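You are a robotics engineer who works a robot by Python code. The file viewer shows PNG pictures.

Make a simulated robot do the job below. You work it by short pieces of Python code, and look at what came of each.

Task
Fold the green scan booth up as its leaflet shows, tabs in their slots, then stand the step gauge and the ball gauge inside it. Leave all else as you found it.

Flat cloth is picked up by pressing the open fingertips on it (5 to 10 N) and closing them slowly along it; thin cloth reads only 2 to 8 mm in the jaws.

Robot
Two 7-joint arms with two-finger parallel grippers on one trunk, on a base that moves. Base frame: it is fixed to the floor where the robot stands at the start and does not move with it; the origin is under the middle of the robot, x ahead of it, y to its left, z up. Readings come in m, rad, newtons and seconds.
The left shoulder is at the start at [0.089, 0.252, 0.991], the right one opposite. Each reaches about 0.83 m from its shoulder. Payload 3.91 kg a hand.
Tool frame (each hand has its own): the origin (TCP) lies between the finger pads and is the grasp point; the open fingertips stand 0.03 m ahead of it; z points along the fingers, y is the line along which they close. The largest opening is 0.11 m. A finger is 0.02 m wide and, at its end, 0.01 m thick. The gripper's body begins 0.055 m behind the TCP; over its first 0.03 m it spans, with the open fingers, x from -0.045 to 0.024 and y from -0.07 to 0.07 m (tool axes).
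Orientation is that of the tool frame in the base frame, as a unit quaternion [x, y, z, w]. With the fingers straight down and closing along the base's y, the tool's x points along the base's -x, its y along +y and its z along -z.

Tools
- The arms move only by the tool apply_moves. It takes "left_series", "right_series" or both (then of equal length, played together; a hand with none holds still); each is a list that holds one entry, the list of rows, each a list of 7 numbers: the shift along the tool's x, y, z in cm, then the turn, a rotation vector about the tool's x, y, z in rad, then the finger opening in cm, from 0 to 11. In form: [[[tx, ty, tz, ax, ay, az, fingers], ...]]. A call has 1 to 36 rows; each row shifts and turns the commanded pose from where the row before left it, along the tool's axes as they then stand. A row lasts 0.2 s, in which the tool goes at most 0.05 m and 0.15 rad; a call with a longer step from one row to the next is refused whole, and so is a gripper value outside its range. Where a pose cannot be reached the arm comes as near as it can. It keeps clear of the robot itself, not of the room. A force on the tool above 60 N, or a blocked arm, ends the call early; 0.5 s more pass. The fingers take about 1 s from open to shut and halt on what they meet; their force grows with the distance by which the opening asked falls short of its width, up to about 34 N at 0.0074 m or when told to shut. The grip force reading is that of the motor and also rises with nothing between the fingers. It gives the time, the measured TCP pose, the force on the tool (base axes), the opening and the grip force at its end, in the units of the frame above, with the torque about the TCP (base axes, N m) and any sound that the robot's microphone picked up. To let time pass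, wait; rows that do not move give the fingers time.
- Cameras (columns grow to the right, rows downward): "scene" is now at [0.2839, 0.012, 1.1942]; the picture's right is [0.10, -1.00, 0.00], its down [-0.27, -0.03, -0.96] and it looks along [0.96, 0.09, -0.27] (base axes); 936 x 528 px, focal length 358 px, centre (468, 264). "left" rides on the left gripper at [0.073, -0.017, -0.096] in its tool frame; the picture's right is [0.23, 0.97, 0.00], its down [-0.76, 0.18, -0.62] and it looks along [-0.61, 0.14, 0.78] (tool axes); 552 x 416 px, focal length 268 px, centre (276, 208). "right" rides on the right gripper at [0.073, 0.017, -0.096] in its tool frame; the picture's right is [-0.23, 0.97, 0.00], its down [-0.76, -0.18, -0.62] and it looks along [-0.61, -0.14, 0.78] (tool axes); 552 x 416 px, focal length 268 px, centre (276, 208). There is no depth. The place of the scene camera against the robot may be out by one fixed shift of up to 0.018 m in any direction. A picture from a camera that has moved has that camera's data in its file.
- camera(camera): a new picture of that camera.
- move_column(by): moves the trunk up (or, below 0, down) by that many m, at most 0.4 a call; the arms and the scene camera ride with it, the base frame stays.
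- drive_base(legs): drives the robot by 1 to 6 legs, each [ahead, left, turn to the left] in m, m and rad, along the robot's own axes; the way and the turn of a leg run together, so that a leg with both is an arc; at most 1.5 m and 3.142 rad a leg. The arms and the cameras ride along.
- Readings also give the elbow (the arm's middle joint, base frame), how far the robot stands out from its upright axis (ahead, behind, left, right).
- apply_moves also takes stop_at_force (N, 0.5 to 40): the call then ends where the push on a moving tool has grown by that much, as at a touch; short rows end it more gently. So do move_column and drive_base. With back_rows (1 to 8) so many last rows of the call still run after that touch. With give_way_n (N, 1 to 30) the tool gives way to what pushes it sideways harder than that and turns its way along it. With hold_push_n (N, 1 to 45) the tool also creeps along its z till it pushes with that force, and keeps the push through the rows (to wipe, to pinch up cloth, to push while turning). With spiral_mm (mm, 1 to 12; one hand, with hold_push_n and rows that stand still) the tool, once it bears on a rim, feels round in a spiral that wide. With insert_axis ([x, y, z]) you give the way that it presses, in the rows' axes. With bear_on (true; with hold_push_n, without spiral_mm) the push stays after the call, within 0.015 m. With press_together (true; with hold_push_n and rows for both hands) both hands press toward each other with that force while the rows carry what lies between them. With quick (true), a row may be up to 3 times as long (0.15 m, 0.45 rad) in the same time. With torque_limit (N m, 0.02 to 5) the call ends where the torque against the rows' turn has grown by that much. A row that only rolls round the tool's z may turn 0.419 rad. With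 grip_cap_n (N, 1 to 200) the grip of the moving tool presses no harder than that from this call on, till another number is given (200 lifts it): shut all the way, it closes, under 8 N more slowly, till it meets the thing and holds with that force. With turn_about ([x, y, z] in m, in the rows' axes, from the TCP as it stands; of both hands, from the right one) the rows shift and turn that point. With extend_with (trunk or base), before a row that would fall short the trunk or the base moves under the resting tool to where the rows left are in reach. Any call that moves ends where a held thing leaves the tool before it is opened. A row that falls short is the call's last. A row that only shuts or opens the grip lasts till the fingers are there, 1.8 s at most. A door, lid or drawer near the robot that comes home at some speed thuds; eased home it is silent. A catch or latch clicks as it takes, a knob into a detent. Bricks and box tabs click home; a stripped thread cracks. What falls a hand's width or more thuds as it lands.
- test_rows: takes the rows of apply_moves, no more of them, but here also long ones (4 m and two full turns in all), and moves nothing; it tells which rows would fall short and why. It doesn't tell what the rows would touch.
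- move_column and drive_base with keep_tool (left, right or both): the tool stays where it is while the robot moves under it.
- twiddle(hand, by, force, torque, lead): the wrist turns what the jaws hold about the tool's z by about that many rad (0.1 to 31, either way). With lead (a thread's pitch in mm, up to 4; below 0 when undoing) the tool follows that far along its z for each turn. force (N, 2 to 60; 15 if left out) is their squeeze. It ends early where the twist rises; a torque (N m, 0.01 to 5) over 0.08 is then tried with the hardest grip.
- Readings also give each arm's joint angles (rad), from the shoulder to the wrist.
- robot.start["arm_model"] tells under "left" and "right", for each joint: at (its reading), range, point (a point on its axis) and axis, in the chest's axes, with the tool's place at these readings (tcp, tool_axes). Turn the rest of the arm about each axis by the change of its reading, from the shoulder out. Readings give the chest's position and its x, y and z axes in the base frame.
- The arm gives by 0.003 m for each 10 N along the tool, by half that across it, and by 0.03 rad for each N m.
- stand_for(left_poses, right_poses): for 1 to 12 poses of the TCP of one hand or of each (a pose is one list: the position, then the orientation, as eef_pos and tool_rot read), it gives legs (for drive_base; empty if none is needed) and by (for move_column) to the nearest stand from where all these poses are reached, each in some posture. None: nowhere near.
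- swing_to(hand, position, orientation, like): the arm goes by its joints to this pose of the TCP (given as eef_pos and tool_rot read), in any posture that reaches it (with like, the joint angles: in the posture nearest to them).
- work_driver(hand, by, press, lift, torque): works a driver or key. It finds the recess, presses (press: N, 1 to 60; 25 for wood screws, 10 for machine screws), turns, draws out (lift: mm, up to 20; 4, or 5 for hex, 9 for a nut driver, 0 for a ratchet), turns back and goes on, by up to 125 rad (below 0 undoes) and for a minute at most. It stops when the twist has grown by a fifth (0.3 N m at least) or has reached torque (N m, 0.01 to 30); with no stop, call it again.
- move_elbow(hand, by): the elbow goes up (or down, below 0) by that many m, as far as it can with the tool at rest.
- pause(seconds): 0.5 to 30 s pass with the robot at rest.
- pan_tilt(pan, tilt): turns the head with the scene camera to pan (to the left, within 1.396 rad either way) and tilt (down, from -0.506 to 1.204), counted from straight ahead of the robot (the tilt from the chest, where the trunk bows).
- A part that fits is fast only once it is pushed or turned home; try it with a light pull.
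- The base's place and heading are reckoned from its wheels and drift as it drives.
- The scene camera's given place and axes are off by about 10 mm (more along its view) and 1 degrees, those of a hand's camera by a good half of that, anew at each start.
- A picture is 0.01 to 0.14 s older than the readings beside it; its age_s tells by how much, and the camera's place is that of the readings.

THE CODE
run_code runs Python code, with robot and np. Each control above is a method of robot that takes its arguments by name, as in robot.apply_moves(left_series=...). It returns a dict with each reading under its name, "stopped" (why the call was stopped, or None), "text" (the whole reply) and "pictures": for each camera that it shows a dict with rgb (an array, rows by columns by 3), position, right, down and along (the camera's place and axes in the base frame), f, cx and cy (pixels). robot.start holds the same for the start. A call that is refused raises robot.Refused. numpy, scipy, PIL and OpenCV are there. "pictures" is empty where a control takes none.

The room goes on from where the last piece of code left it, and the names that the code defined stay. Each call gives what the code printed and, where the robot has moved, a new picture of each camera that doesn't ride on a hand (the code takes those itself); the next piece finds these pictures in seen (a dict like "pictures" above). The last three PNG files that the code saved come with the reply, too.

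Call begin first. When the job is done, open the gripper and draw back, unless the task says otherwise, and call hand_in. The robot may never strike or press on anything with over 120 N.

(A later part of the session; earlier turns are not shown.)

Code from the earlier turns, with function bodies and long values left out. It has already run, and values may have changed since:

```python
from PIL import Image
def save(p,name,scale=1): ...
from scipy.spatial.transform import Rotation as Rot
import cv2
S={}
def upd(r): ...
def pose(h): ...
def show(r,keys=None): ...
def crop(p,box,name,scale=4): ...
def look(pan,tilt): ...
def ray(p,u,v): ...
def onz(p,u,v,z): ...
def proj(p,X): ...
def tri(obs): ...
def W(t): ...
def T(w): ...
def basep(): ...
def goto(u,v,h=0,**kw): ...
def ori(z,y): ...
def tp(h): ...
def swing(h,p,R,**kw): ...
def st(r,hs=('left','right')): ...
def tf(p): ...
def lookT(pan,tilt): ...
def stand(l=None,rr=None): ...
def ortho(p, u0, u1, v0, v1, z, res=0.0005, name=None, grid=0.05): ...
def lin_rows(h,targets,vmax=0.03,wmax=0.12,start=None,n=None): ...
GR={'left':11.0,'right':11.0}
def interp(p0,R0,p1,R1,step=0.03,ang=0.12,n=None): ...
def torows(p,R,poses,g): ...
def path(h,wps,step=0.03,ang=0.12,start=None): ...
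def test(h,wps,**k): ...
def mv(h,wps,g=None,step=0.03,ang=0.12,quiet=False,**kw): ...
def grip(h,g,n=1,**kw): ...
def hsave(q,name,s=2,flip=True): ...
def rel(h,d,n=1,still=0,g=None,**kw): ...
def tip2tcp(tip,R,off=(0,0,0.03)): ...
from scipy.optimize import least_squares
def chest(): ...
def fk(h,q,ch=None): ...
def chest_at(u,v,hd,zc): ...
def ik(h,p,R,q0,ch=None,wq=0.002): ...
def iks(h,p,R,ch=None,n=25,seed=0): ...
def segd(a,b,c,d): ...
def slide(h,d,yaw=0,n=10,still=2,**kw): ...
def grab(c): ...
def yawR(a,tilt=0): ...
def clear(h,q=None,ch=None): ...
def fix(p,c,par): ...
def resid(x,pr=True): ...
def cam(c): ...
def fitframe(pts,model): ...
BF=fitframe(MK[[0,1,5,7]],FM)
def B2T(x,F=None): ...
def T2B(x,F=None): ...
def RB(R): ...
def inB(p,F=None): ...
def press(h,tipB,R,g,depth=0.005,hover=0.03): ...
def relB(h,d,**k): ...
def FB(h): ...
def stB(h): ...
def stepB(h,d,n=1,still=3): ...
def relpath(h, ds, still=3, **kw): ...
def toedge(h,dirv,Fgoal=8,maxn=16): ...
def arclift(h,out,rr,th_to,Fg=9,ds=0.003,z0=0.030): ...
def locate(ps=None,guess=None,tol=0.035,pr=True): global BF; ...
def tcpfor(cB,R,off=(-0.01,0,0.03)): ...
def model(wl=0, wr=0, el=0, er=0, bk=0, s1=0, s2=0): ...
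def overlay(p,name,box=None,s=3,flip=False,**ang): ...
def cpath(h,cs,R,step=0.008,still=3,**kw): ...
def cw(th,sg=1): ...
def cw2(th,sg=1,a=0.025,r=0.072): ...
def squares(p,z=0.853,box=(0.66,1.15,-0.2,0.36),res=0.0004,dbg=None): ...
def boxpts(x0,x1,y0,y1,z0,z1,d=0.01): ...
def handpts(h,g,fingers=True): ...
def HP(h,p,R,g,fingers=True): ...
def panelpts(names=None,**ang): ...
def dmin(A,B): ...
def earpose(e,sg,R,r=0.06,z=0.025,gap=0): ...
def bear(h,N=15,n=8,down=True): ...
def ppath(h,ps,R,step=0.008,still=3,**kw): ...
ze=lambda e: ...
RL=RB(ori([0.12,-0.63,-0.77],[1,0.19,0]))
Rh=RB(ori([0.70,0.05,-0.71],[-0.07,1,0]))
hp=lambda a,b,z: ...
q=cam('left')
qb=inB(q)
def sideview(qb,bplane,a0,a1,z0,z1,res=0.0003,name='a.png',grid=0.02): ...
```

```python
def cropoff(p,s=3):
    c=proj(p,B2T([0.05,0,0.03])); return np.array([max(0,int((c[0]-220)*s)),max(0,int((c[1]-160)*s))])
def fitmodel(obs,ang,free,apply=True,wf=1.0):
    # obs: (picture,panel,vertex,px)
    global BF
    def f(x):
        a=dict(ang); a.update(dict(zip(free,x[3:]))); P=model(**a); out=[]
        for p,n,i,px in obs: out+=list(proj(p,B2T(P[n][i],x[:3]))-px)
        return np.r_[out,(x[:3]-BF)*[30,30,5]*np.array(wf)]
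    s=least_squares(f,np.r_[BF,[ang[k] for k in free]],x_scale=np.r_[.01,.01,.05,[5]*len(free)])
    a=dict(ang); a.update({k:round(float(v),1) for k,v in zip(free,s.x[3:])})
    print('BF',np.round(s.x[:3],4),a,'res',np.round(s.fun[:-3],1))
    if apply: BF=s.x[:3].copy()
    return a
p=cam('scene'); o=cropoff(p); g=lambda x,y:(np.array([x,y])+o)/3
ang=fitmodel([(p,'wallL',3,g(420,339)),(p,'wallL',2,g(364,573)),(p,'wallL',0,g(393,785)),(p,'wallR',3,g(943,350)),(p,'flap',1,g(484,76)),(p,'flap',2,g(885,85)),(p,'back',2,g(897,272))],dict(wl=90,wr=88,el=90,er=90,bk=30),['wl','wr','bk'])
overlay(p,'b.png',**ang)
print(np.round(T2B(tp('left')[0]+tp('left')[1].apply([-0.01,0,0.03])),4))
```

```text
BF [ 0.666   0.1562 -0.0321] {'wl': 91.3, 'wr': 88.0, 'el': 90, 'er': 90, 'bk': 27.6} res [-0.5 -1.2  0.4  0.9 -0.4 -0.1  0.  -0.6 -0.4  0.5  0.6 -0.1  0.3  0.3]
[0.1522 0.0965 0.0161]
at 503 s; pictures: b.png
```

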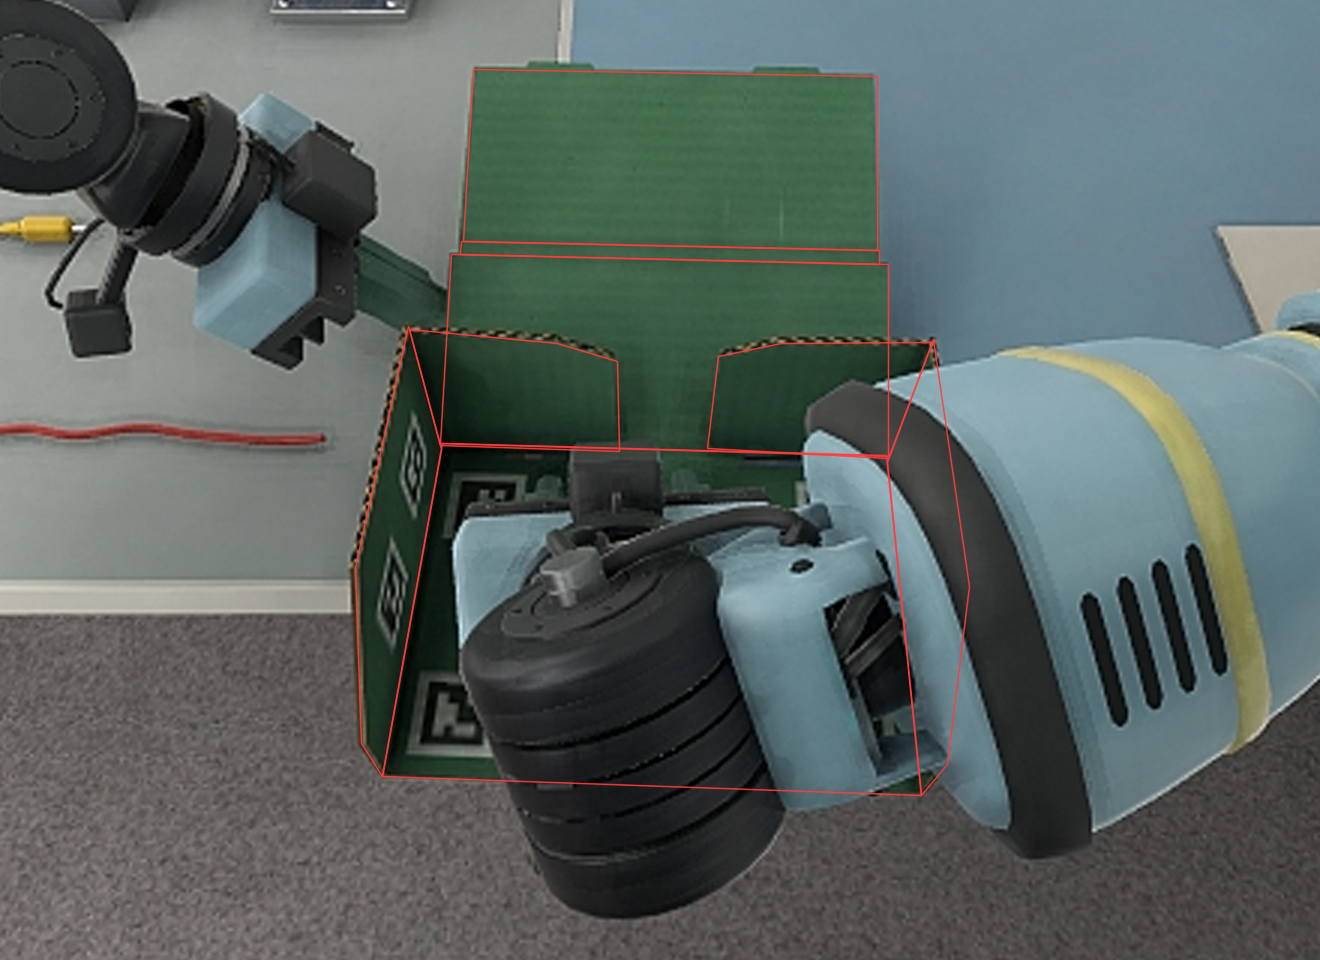

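```python
def cb(th):
    t=np.radians(th); r=np.interp(th,[28,90],[0.066,0.074])
    return np.array([0.084+r*np.cos(t)+0.010+0.003*np.sin(t)*(th-28)/62,np.interp(th,[28,60],[0.0965,0.088]),r*np.sin(t)-0.015])
for ths in([32,38],[44,50],[56,62],[68,74],[80,85]):
    r=cpath('left',[cb(t) for t in ths],RL,step=0.004,still=2)
    if r['stopped'] or np.linalg.norm(FB('left'))>8: break
stB('right')
hsave(cam('left'),'a.png'); overlay(cam('scene'),'b.png',wl=91,wr=88,el=90,er=90,bk=ths[-1])
```

```text
left c [0.1464 0.0966 0.0259] F [-1.1  3.2 -5.7]
left c [0.1386 0.0909 0.0379] F [ 0.6  5.6 -4.6]
left c [0.1303 0.0882 0.0481] F [ 0.1  4.7 -5.3]
left c [0.1162 0.0874 0.0548] F [ 1.8  2.9 -2.5]
left c [0.1034 0.0864 0.0579] F [ 3.5  0.9 -3.4]
right B [0.0329 0.0162 0.0295] F [ 0.3  0.3 24.3]
at 510 s; pictures: scene, a.png, b.png
```

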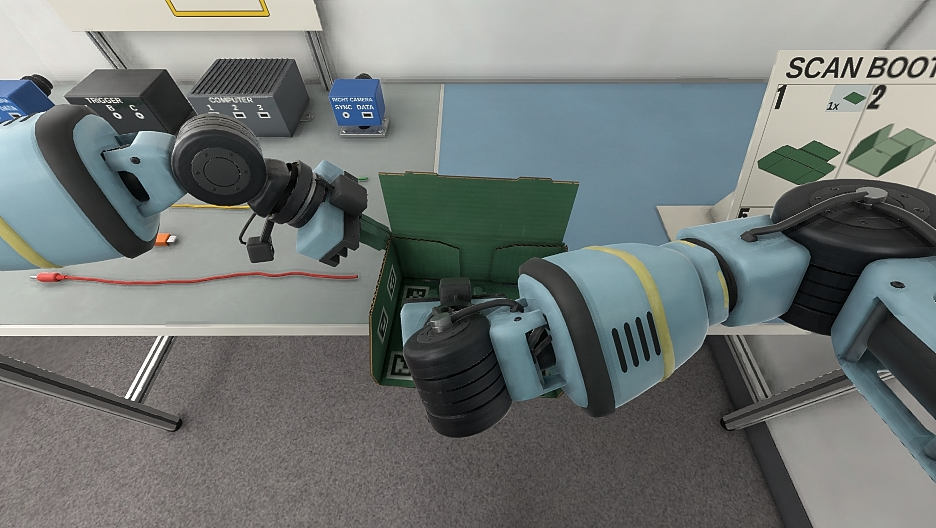

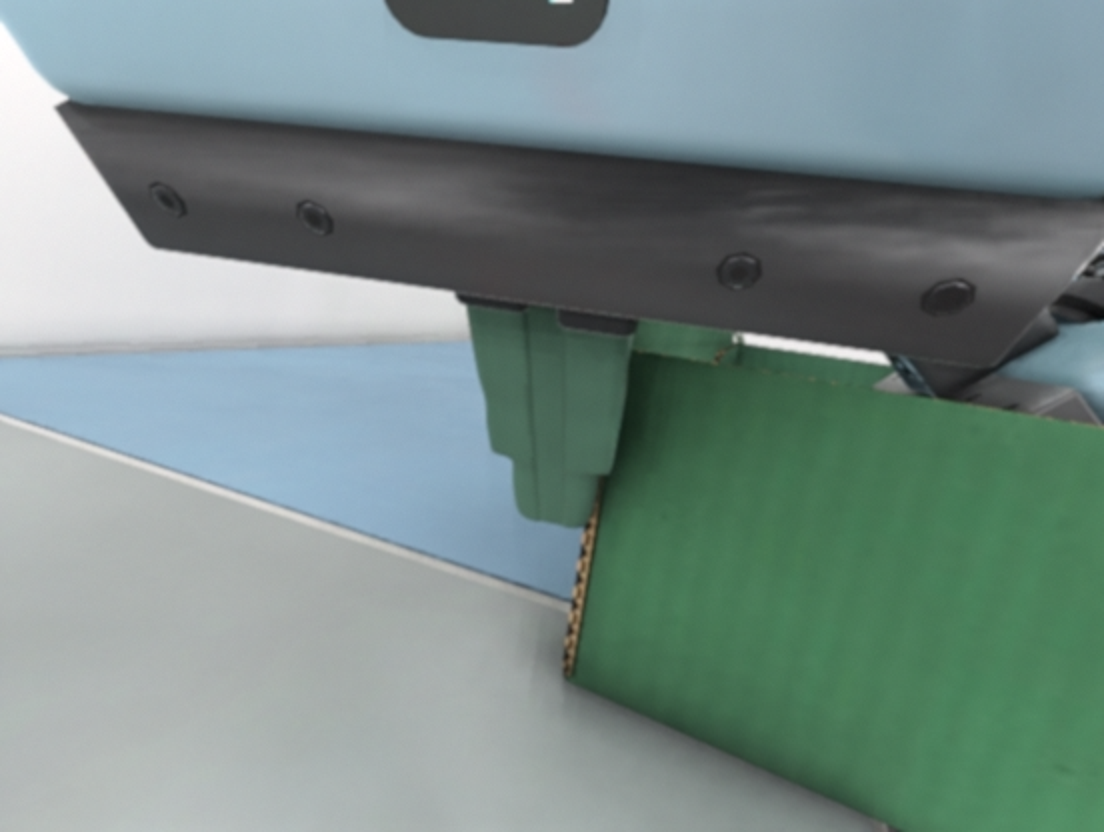

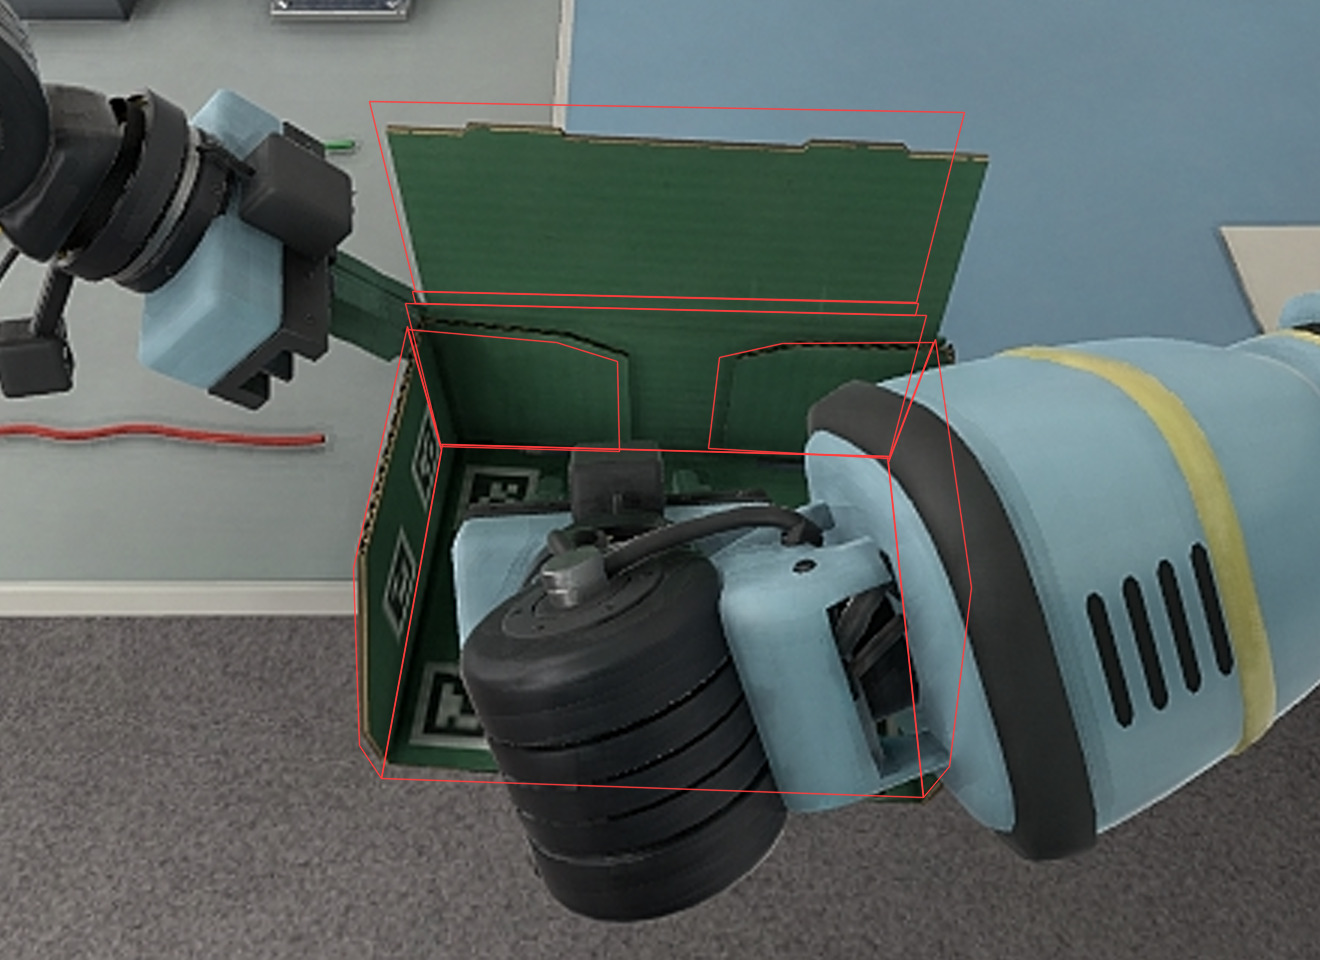

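```python
cpath('left',[cb(t) for t in(75,65,55)]+[cb(50)+[0.01,0.01,0]],RL,step=0.005)
mv('left',[tcpfor([0.15,0.16,0.06],RL),tcpfor([0.10,0.26,0.16],RL)],step=0.015,quiet=True)
overlay(cam('scene'),'b.png',wl=91,wr=88,el=90,er=90,bk=58)
def down(h): return [float(v) for v in tp(h)[1].inv().apply([0,0,-1])]
slide('right',[0.045,-0.01,0],0.0,n=10,hold_push_n=12,insert_axis=down('right'))
slide('right',[0.04,-0.01,0],0.36,n=16,hold_push_n=12,insert_axis=down('right'))
print(clear('right'))
```

```text
left c [0.1488 0.1001 0.0376] F [ 0.4 -0.7 -0.2]
right p [0.7433 0.1613 0.881 ] z [ 0.7   0.06 -0.71] y [-0.08  1.    0.  ] F [-5.4  1.  12.2] w 0.0498 0.1 el [ 0.64 -0.15  1.07]
right p [0.785  0.1436 0.8807] z [ 0.64  0.3  -0.71] y [-0.43  0.9   0.  ] F [-4.1  0.4 11.3] w 0.0498 0.1 el [ 0.63 -0.21  1.09]
({'up': 0.187, 'fore': 0.169, 'hand': 0.266, 'cam': 0.268}, 'el', [0.63, -0.21, 1.09], 'wr', [0.66, 0.09, 1.02])
at 524 s; pictures: scene, b.png
```

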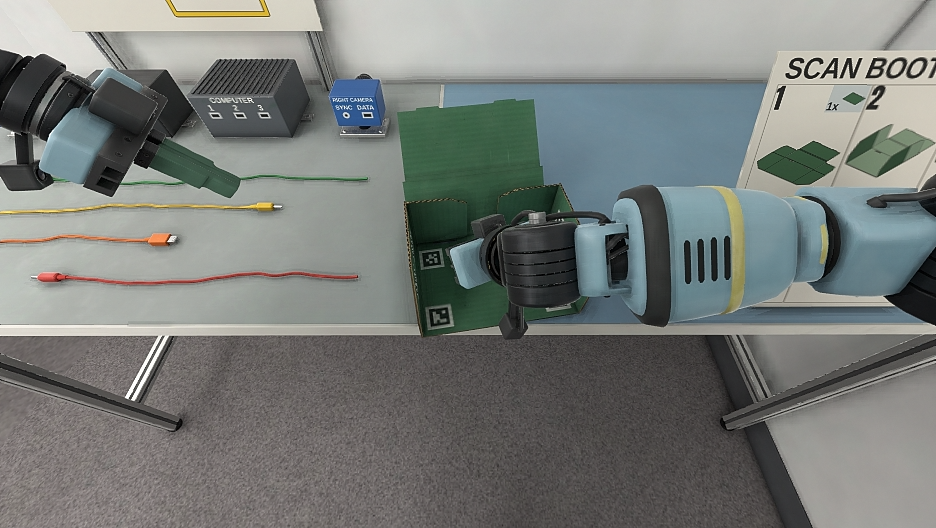

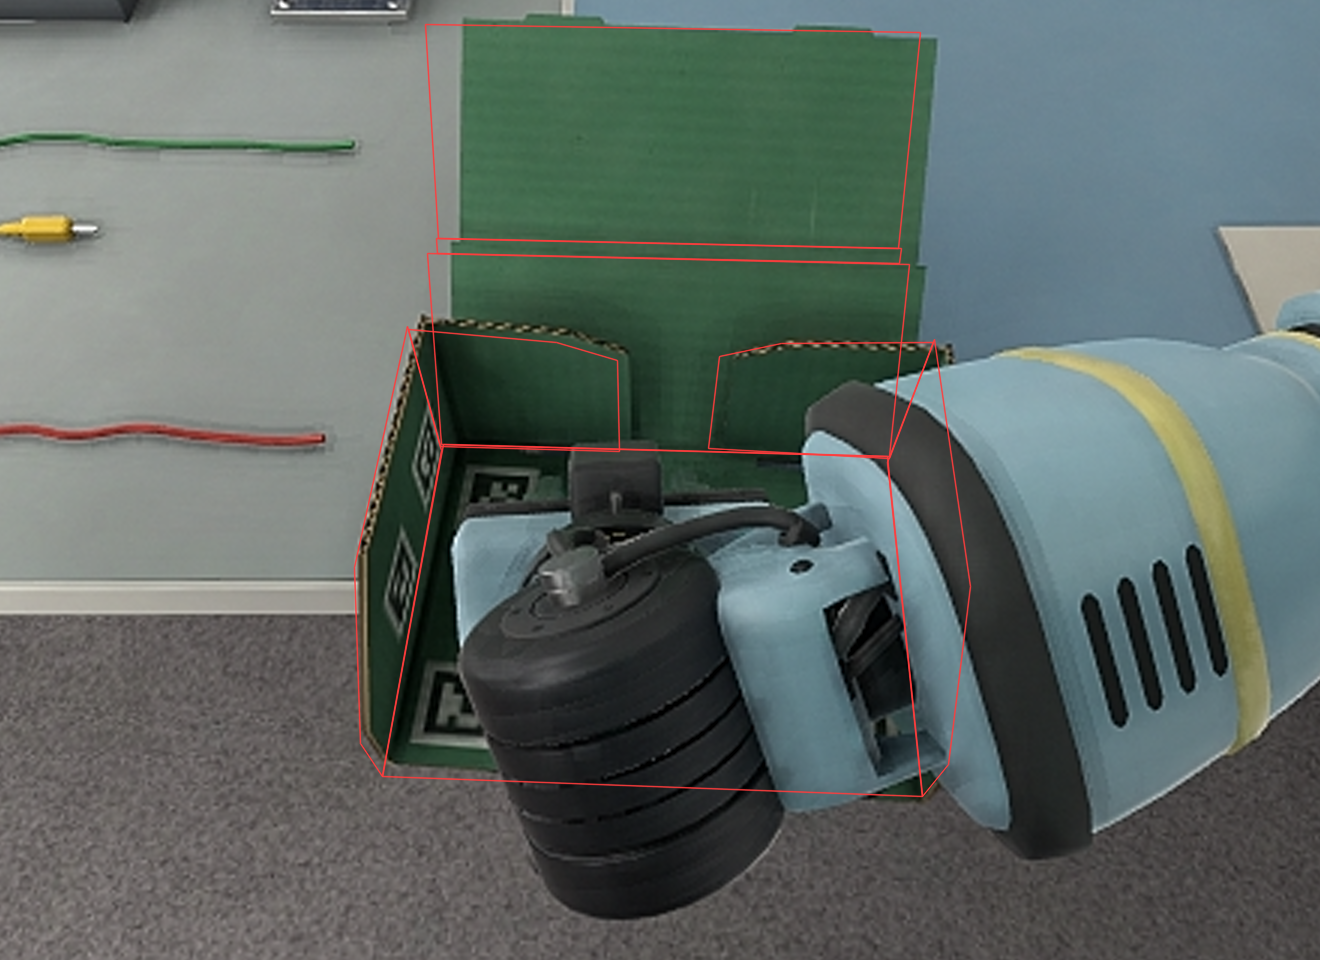

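```python
rel('right',[0,0,0.015],n=3)
p,R=tp('right')
mv('right',[p+[-0.05,-0.015,0.05],p+[-0.09,-0.03,0.12],p+[-0.14,-0.16,0.14]],quiet=True)
goto(0.30,0.16)
p=lookT(0,1.0)
locate(guess=[0.75,0.135,0.17])
overlay(p,'b.png',wl=91,wr=88,el=90,er=90,bk=58); st({})
```

```text
right p [0.7882 0.1422 0.8897] z [ 0.64  0.3  -0.71] y [-0.43  0.9   0.  ] F [-0.3 -0.3  0.4] w 0.0497 0.1 el [ 0.63 -0.21  1.1 ]
drive None [0.303 0.165 0.005]
BF [0.7541 0.1238 0.1726] n 3 err 0.0002
left p [0.8122 0.4423 1.0271] z [ 0.12 -0.63 -0.77] y [ 0.98  0.18 -0.  ] F [-0.5 -0.5 -0.5] w 0.0 26.2 el [0.52 0.71 1.15]
right p [0.7235 0.0672 1.0185] z [ 0.63  0.3  -0.71] y [-0.42  0.91  0.  ] F [0.4 0.1 0.3] w 0.0497 0.0 el [ 0.63 -0.3   1.17]
at 530 s; pictures: scene, b.png
```

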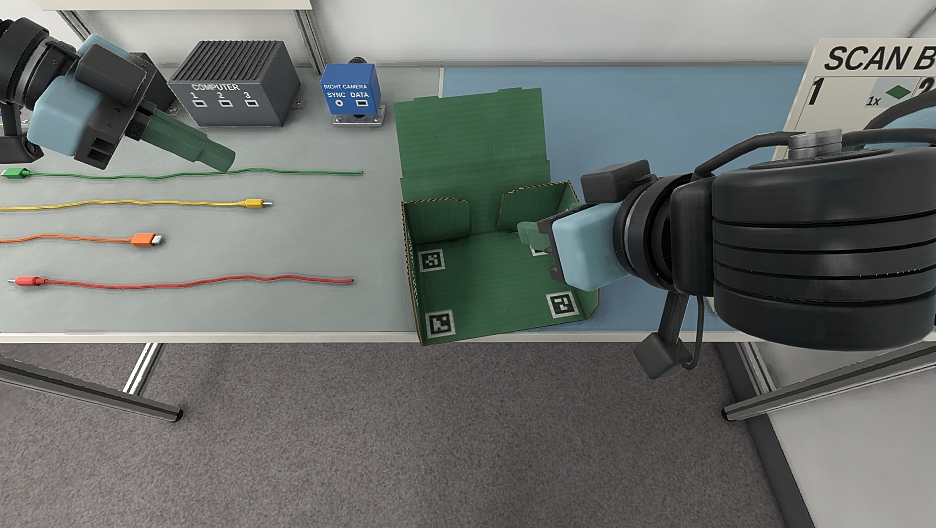

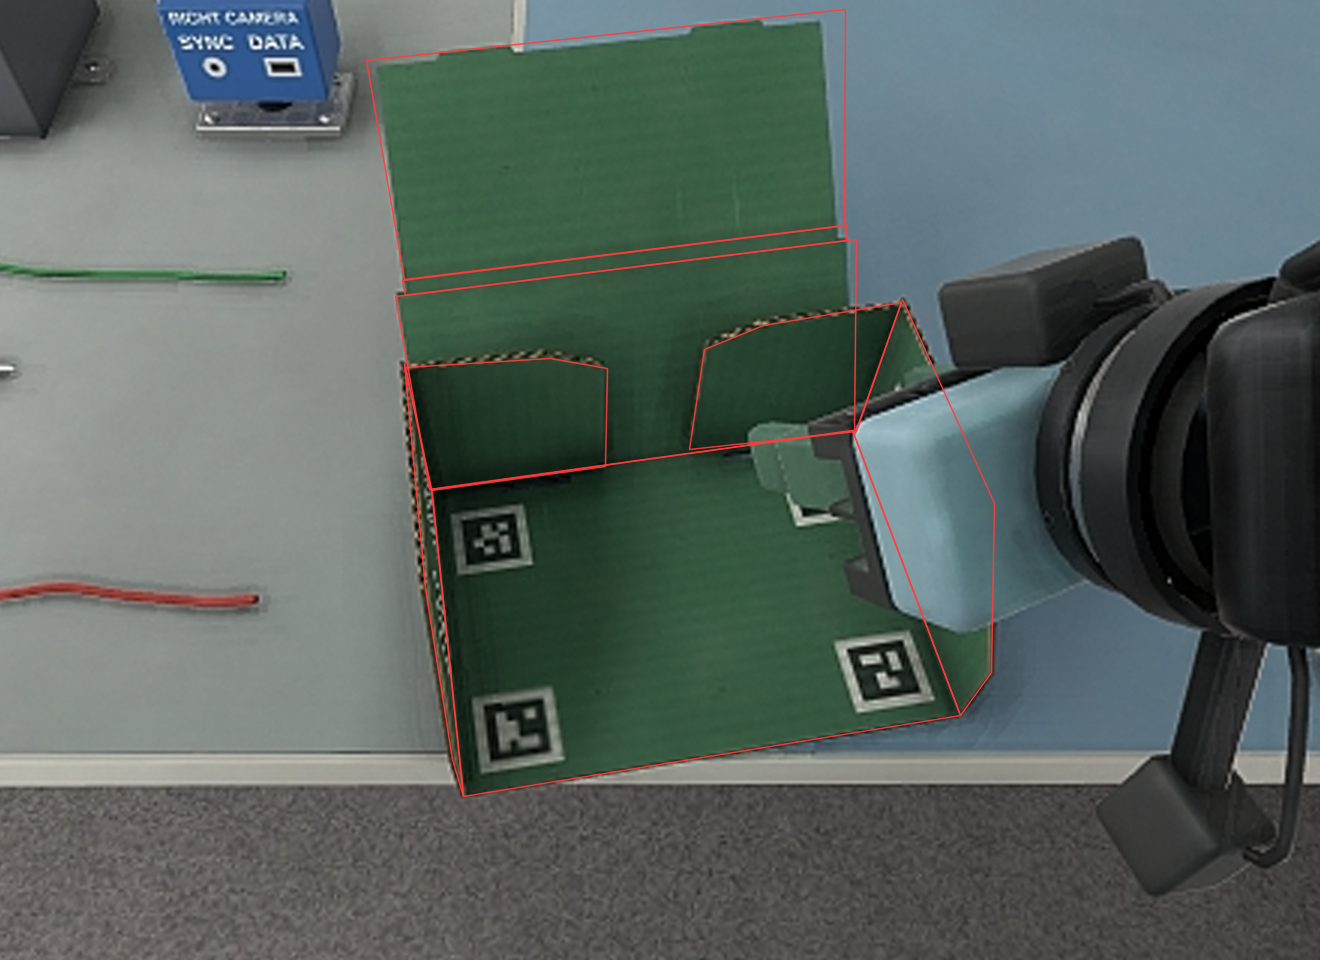

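```python
Rh=RB(ori([0.76,0.08,-0.65],[-0.1,1,0]))
mv('right',[(B2T([-0.10,-0.005,0.15]),Rh)],g=7); 
press('right',[-0.045,-0.003,0.003],Rh,7.0,depth=0.002)
bear('right',25)
locate()
def Rroll(tilt): 
    t=np.radians(tilt); return RB(ori([0,-np.sin(t),-np.cos(t)],[1,0,0]))
def rollpose(ac,ztip,tilt,b=0.0):
    R=Rroll(tilt); return (B2T([ac,b,ztip])-R.apply([0,0,0.03]),R)
ph1=[]
for be in(50,58,66,74,82,90):
    t=np.radians(be); ph1.append(rollpose(0.084+0.193*np.cos(t)+0.013,0.003+0.193*np.sin(t)-0.026,np.interp(be,[50,90],[25,15]),b=np.interp(be,[50,90],[0.02,0.01])))
pre=rollpose(0.24,0.128,25,0.02); pre0=rollpose(0.24,0.19,30,0.06)
test('left',[pre0,pre]+ph1+[rollpose(0.057,0.16,10),rollpose(0.057,0.10,5),rollpose(0.08,0.03,5)])
A=HP('right',*tp('right'),7)
for ps,g in[(rollpose(0.057,0.16,10),0),(rollpose(0.057,0.10,5),8),(rollpose(0.062,0.06,5),6),(rollpose(0.08,0.03,5),1.3)]: print(dmin(A,HP('left',*ps,g)))
print([dmin(A,panelpts(['flap'],bk=90,s1=s,s2=s)) for s in(35,45,55,65,75)])
```

```text
right p [0.7221 0.0683 1.018 ] z [ 0.63  0.3  -0.71] y [-0.42  0.91  0.  ] F [-0.9 -0.1  0.5] w 0.0697 0.0 el [ 0.63 -0.3   1.17]
STOPPED: stopped in row 6 (right hand): the force on the tool changed by as much as was asked; the commanded pose now lies on the row's line, as far along as the tool got
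right p [0.6945 0.1079 0.8811] z [ 0.64  0.29 -0.71] y [-0.41  0.91  0.  ] F [ 0.  -0.5  0.6] w 0.0697 0.2 el [ 0.65 -0.24  1.07]
right p [0.6942 0.1068 0.8812] z [ 0.64  0.29 -0.71] y [-0.41  0.91  0.  ] F [ 1.9 -0.5  4.9] w 0.0697 0.3 el [ 0.65 -0.24  1.07]
({'up': 0.156, 'fore': 0.156, 'hand': 0.257, 'cam': 0.264}, 'el', [0.65, -0.24, 1.07], 'wr', [0.57, 0.05, 1.02])
right p [0.693  0.1085 0.8803] z [ 0.66  0.3  -0.69] y [-0.41  0.91  0.  ] F [ 0.2 -1.  24.4] w 0.0697 0.0 el [ 0.65 -0.24  1.07]
BF [0.7534 0.1234 0.1709] n 3 err 0.0002
every row is in reach
0.1283
0.0742
0.0684
0.0724
[0.0585, 0.0411, 0.0478, 0.0404, 0.0551]
at 537 s; pictures: scene
```

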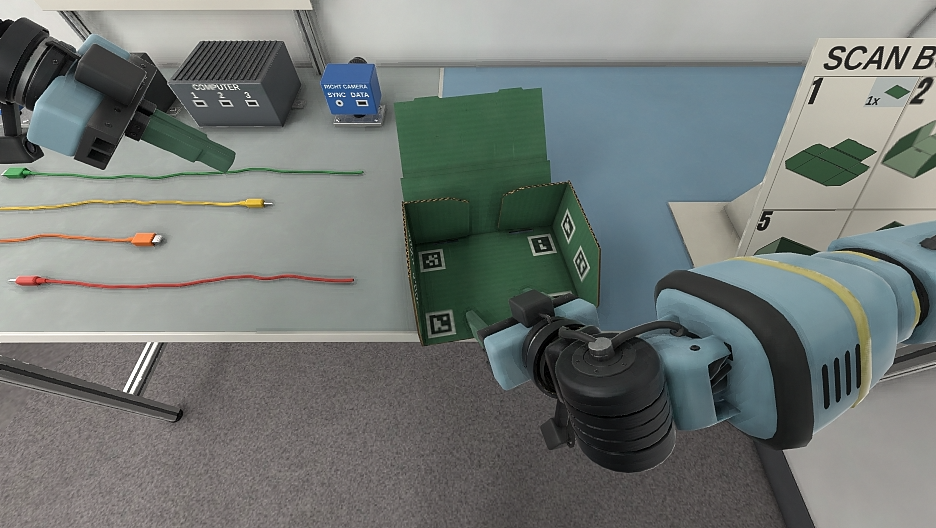

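```python
KNOWN=set(k for k in robot.start)|{"left joints allow a turn about the tool's z of","right joints allow a turn about the tool's z of"}
def upd(r):
    for k,v in r.items():
        if k not in('pictures','text'): S[k]=v
    for l in (r.get('text') or '').split('\n'):
        if l.split(':')[0] not in KNOWN and not l.startswith('stopped in') and l.strip(): print('  >>',l)
    return r
print(dmin(HP('right',*tp('right'),7),panelpts(['wallL','wallR'],wl=90,wr=88)))
test('right',[(tp('right')[0]+[0,0,0.01],Rh)])
mv('left',[rollpose(0.16,0.21,30,0.16),pre0],g=0)
print(dmin(HP('left',*pre,0),panelpts(bk=52,wl=90,wr=90,el=90,er=90)))
hsave(cam('left'),'a.png')
```

```text
0.0331
every row is in reach
  >> right_still pressing with: 25
left p [0.9762 0.2377 1.0671] z [ 0.09 -0.49 -0.86] y [0.99 0.17 0.  ] F [-0.1  0.6 -0.4] w 0.0 26.7 el [0.69 0.47 1.18]
0.0212
at 539 s; pictures: scene, a.png
```

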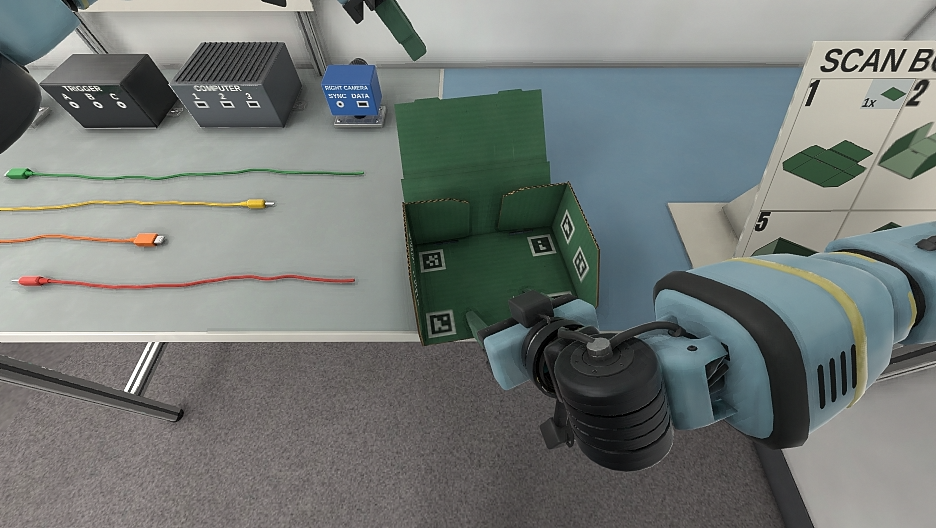

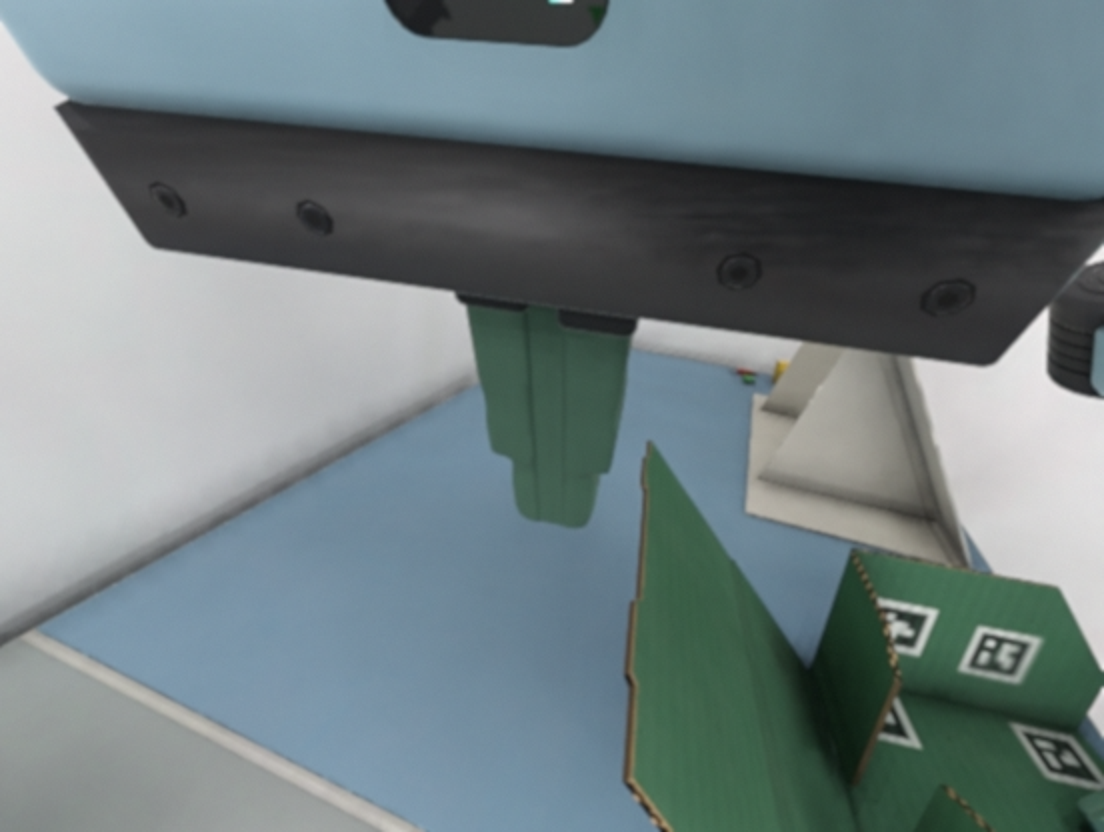

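```python
KNOWN|={'right_still pressing with','left_still pressing with'}
def gpath(h,wps,gs=None,step=0.008,still=2,**kw):
    p,R0=tp(h); poses=[];G=[];cur=(p,R0); g0=GR[h]
    for i,w in enumerate(wps):
        seg=interp(cur[0],cur[1],w[0],w[1],step,0.1); cur=w; poses+=seg
        g1=g0 if gs is None else gs[i]
        G+=[g1]*len(seg); g0=g1
    poses+=[poses[-1]]*still; G+=[G[-1]]*still; GR[h]=G[-1]; assert len(poses)<=36,len(poses)
    r=upd(robot.apply_moves(**{h+'_series':[torows(p,R0,poses,G)]},**kw))
    if r['stopped']: print(r['stopped'])
    print(h,'tip',np.round(T2B(tp(h)[0]+tp(h)[1].apply([0,0,0.03])),4),'F',np.round(FB(h),1),'w',S[h+'_grip_width'],S[h+'_grasp_force']); return r
gpath('left',[pre],step=0.012)
for k in(ph1[:2],ph1[2:4],ph1[4:]):
    r=gpath('left',k)
    if r['stopped'] or np.linalg.norm(FB('left'))>8: break
hsave(cam('left'),'a.png'); overlay(cam('scene'),'b.png',wl=90,wr=88,el=90,er=90,bk=80,s1=8,s2=8)
```

```text
>> left_mean force: [0.37, 0.32, -0.2]
  >> right_mean force: [0.45, -0.05, 24.45]
left tip [0.2407 0.0222 0.1275] F [1.1 0.6 0. ] w 0.0 26.0
  >> left_mean force: [0.15, 0.34, 0.12]
  >> right_mean force: [-0.37, 0.44, 26.07]
left tip [0.2009 0.0161 0.1405] F [0.4 0.  0.1] w 0.0 26.9
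  >> left_mean force: [0.22, 0.02, -0.36]
  >> right_mean force: [-0.15, -0.12, 26.07]
left tip [0.1491 0.0139 0.1613] F [0.  0.  0.1] w 0.0 27.0
  >> left_mean force: [0.45, 0.27, -0.15]
  >> right_mean force: [-0.06, 0.17, 26.5]
left tip [0.0969 0.009  0.1699] F [0.6 0.8 0.1] w 0.0 27.0
at 547 s; pictures: scene, a.png, b.png
```

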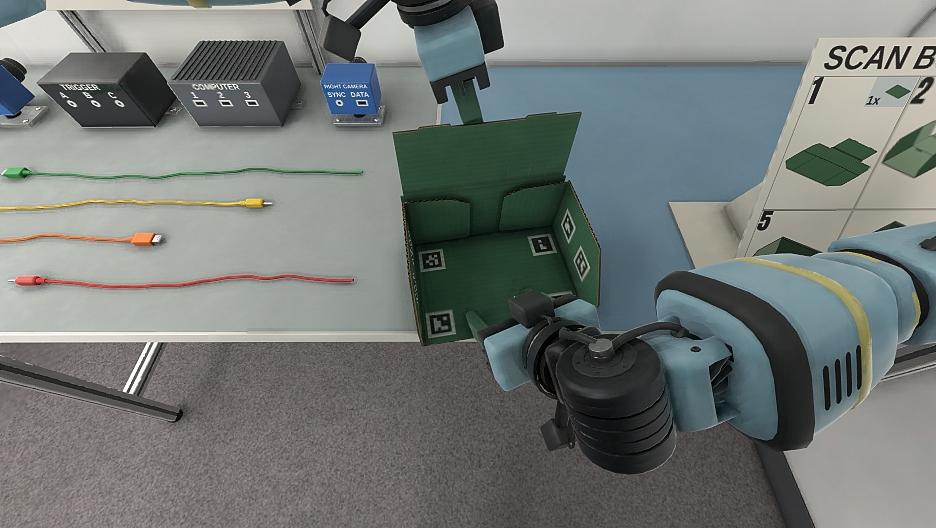

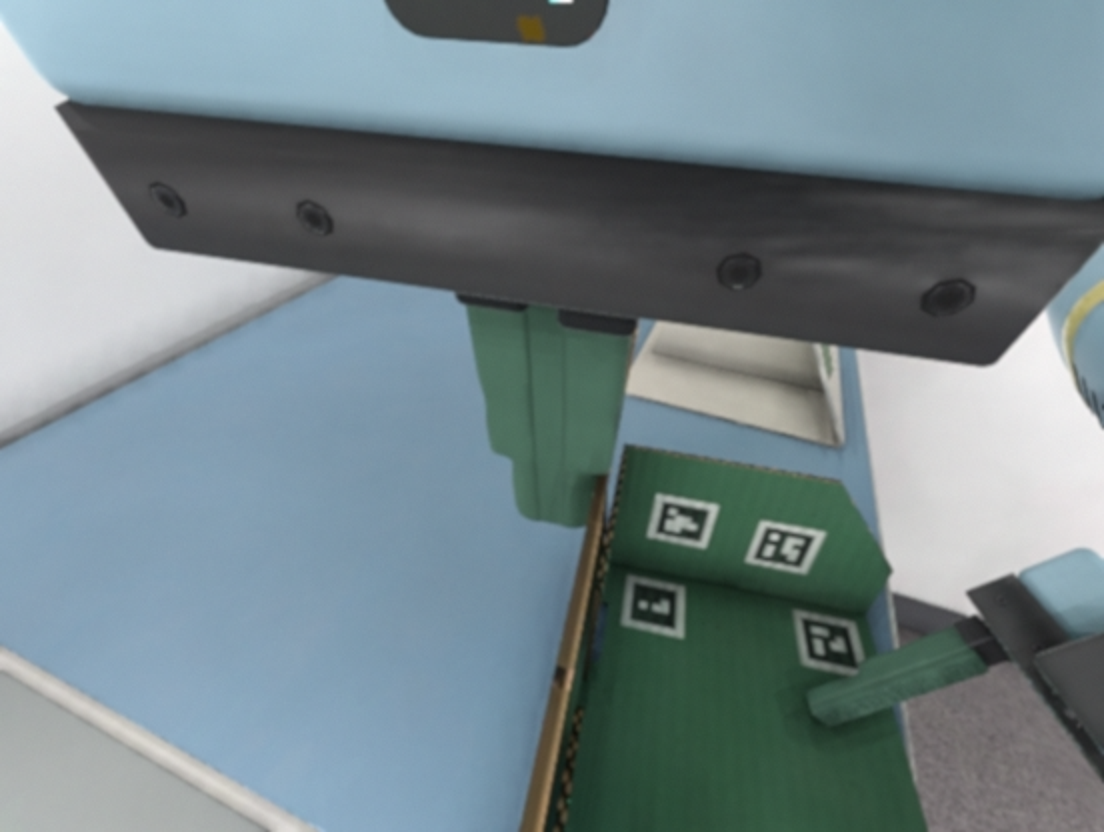

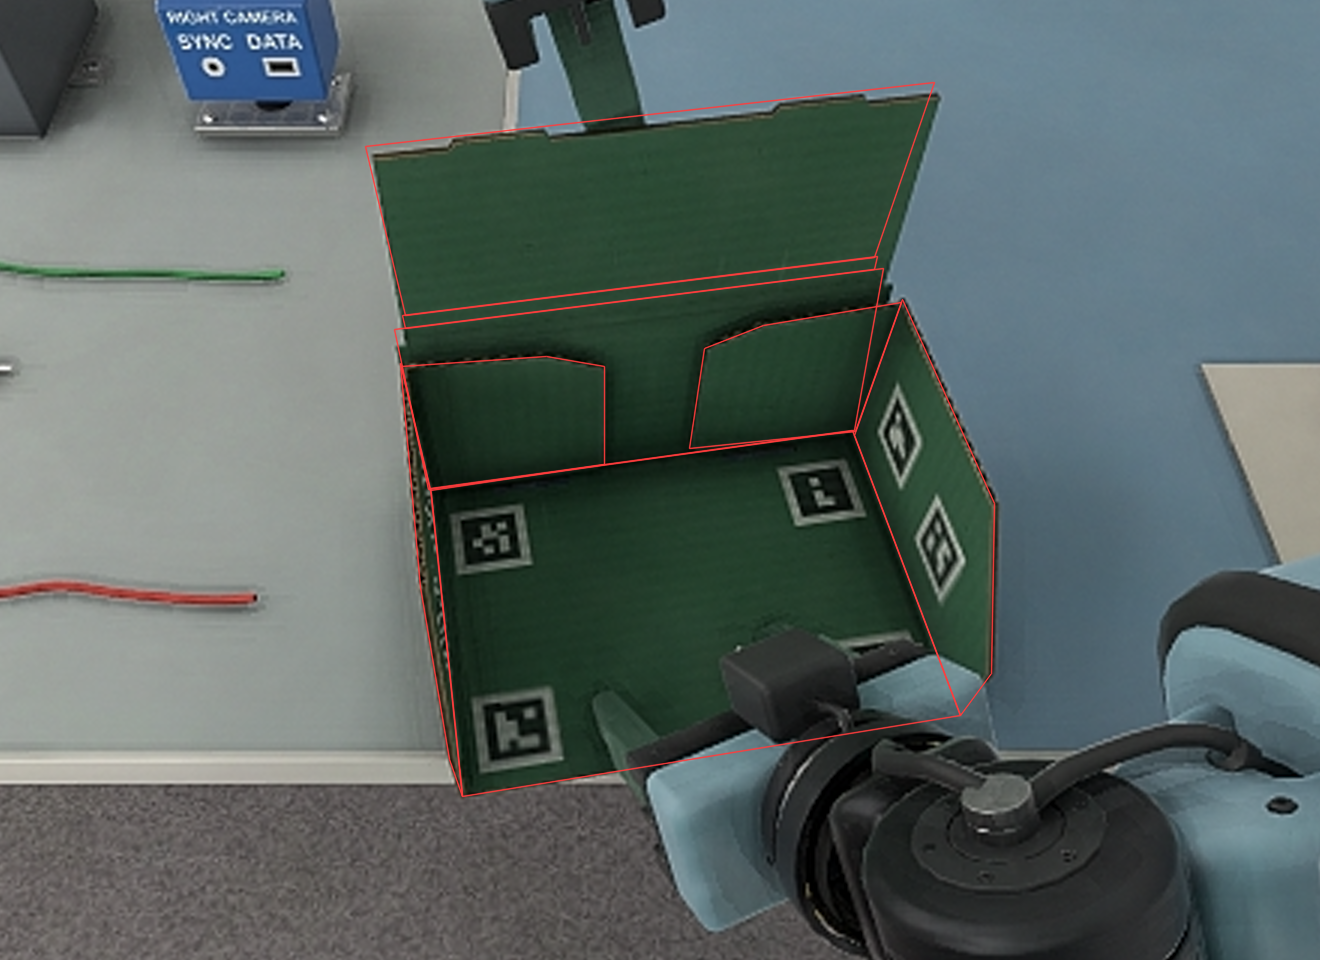

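```python
KNOWN|={'left_mean force','right_mean force'}
def FB(h):
    return Rot.from_euler('z',-BF[2]).apply(T(S[h+'_force']))
for wp,gs in[([rollpose(0.078,0.168,13,0.008),rollpose(0.061,0.162,11,0.006)],[0,0]),([rollpose(0.06,0.152,9,0.004)],[2.8]),([rollpose(0.06,0.138,8,0.003)],[5.2]),([rollpose(0.061,0.121,6,0.002)],[7.2])]:
    r=gpath('left',wp,gs,step=0.004)
    if r['stopped'] or np.linalg.norm(FB('left'))>9: break
q=cam('left'); overlay(q,'a.png',s=2,flip=True,wl=90,wr=88,el=90,er=90,bk=90,s1=38,s2=38); overlay(cam('scene'),'b.png',wl=90,wr=88,el=90,er=90,bk=90,s1=38,s2=38)
```

```text
left tip [0.0605 0.0077 0.1633] F [2.8 2.7 0.3] w 0.0 26.5
left tip [0.0598 0.0045 0.1533] F [0.8 0.4 2.7] w 0.028 0.1
left tip [0.0568 0.003  0.1365] F [-1.1  0.4  3.8] w 0.052 0.1
left tip [0.0637 0.001  0.1211] F [-0.9  0.9  2.6] w 0.0723 0.2
at 554 s; pictures: scene, a.png, b.png
```

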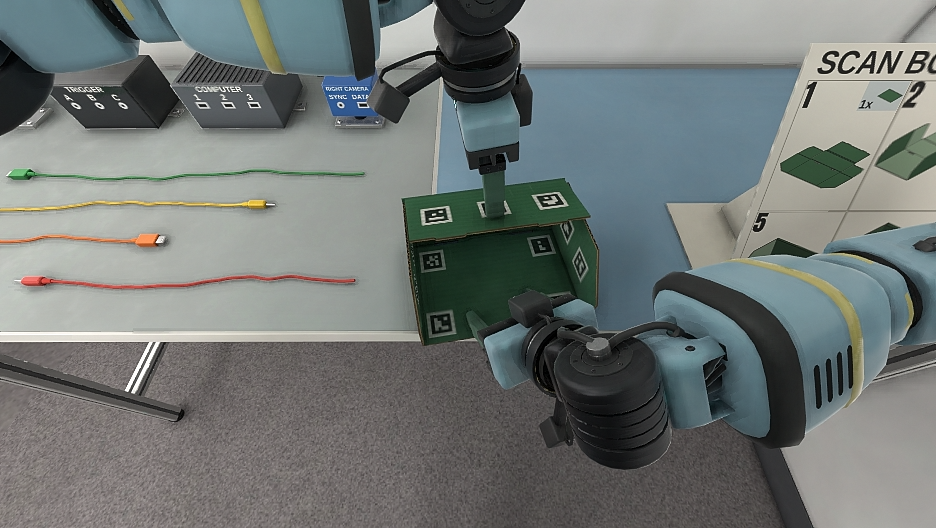

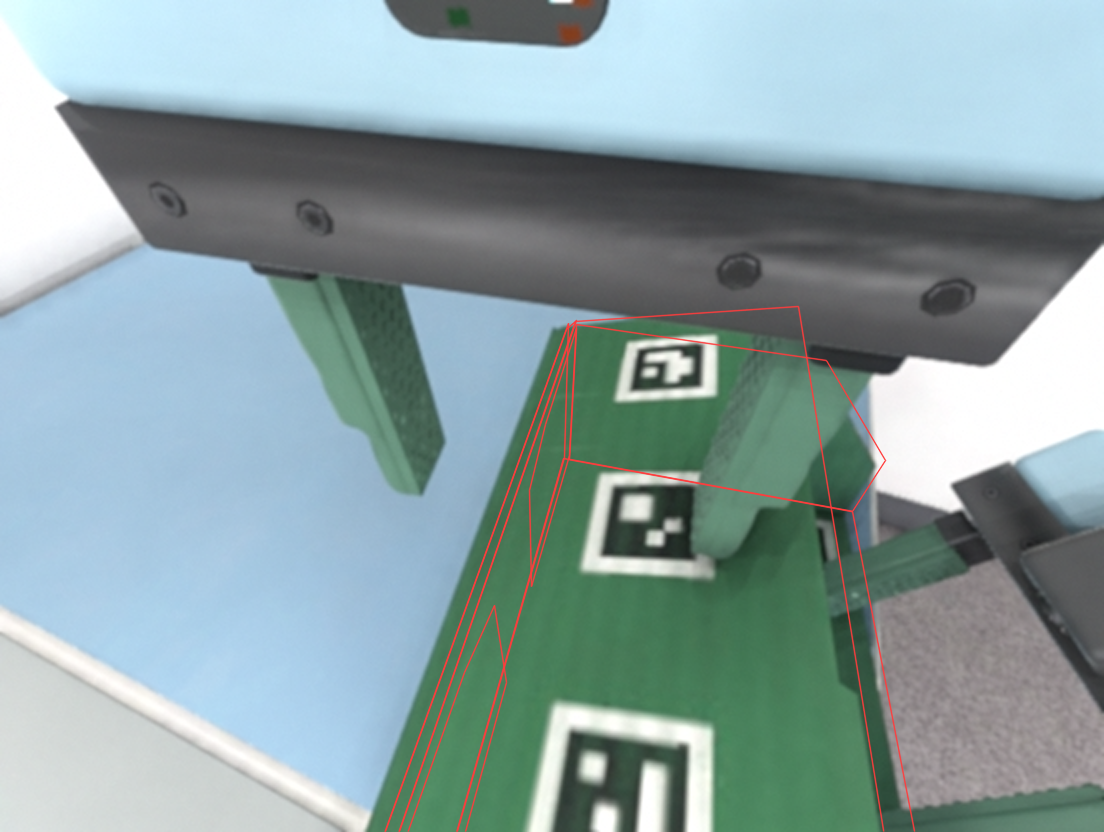

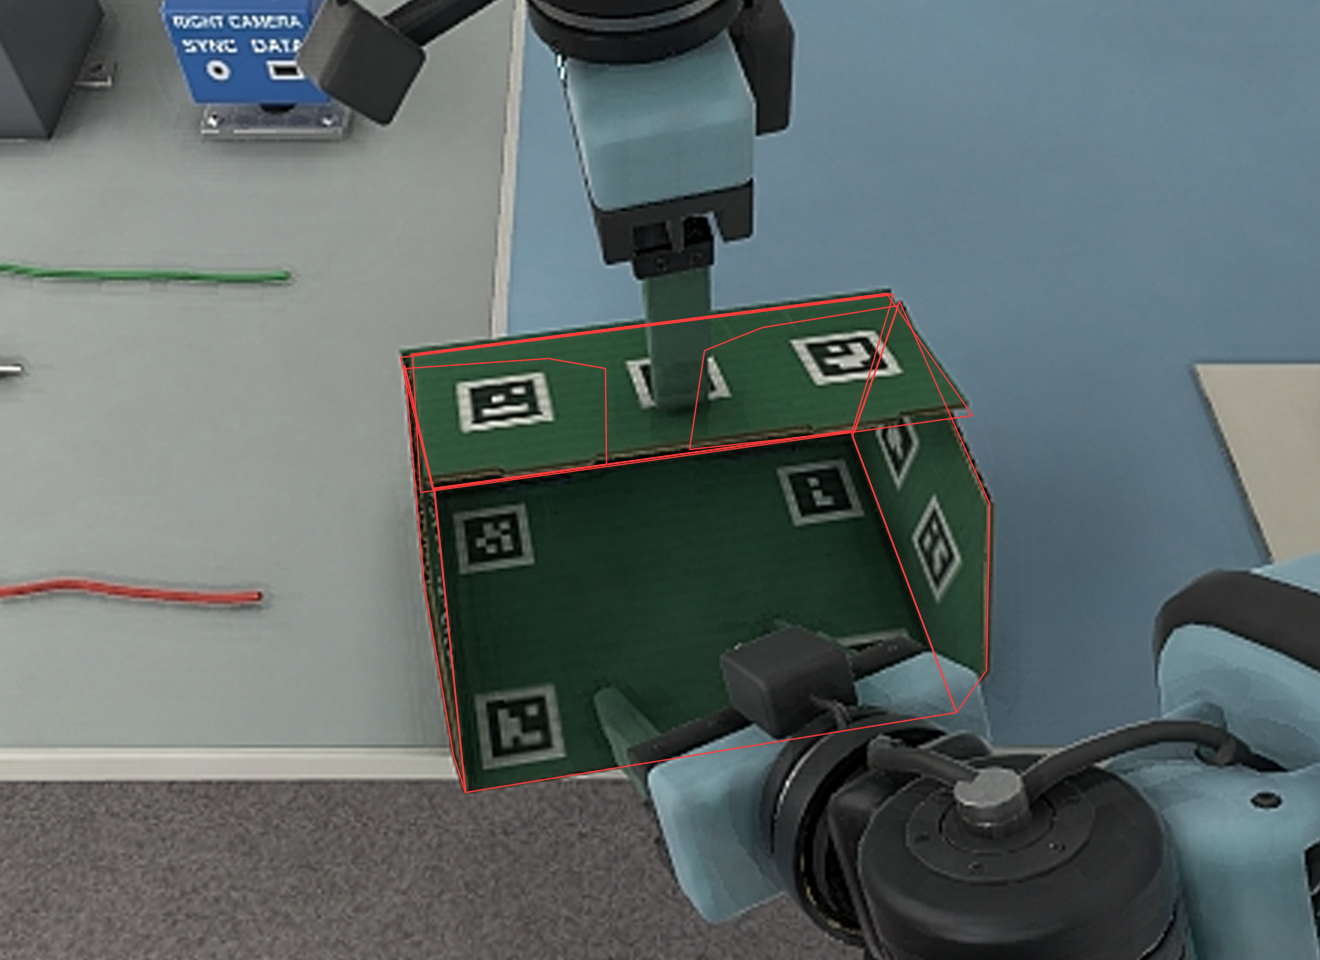

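```python
def ph3(phi,r,Ra,tilt=4):
    t=np.radians(phi); C=np.array([0.078-r*np.cos(t)-0.003*np.sin(t),0.099-r*np.sin(t)+0.003*np.cos(t)])
    return [rollpose((C[0]+Ra)/2,C[1],tilt,0.0)],[round((Ra-C[0])*100,2)]
steps=[([rollpose(0.060,0.103,5,0.001)],[7.2]),([rollpose(0.057,0.087,4,0.0)],[7.2]),ph3(28,0.060,0.089),ph3(38,0.062,0.088),ph3(48,0.064,0.0875)]
for wp,gs in steps:
    r=gpath('left',wp,gs,step=0.003)
    if r['stopped'] or np.linalg.norm(FB('left'))>12: break
q=cam('left'); hsave(q,'a.png'); overlay(cam('scene'),'b.png',wl=90,wr=88,el=90,er=90,bk=90,s1=69,s2=69)
```

```text
left tip [0.0605 0.0013 0.1028] F [-0.8 -0.2  1.9] w 0.0723 0.2
left tip [0.0564 0.0013 0.0868] F [-0.1  1.2  2.7] w 0.0723 0.3
left tip [ 0.057  -0.0013  0.0728] F [0.4 0.9 1.9] w 0.0655 0.1
left tip [0.0572 0.0005 0.0642] F [ 0.  -0.7  1.7] w 0.0605 0.1
left tip [0.0599 0.0011 0.054 ] F [-0.9  0.   3.8] w 0.0547 0.5
at 562 s; pictures: scene, a.png, b.png
```

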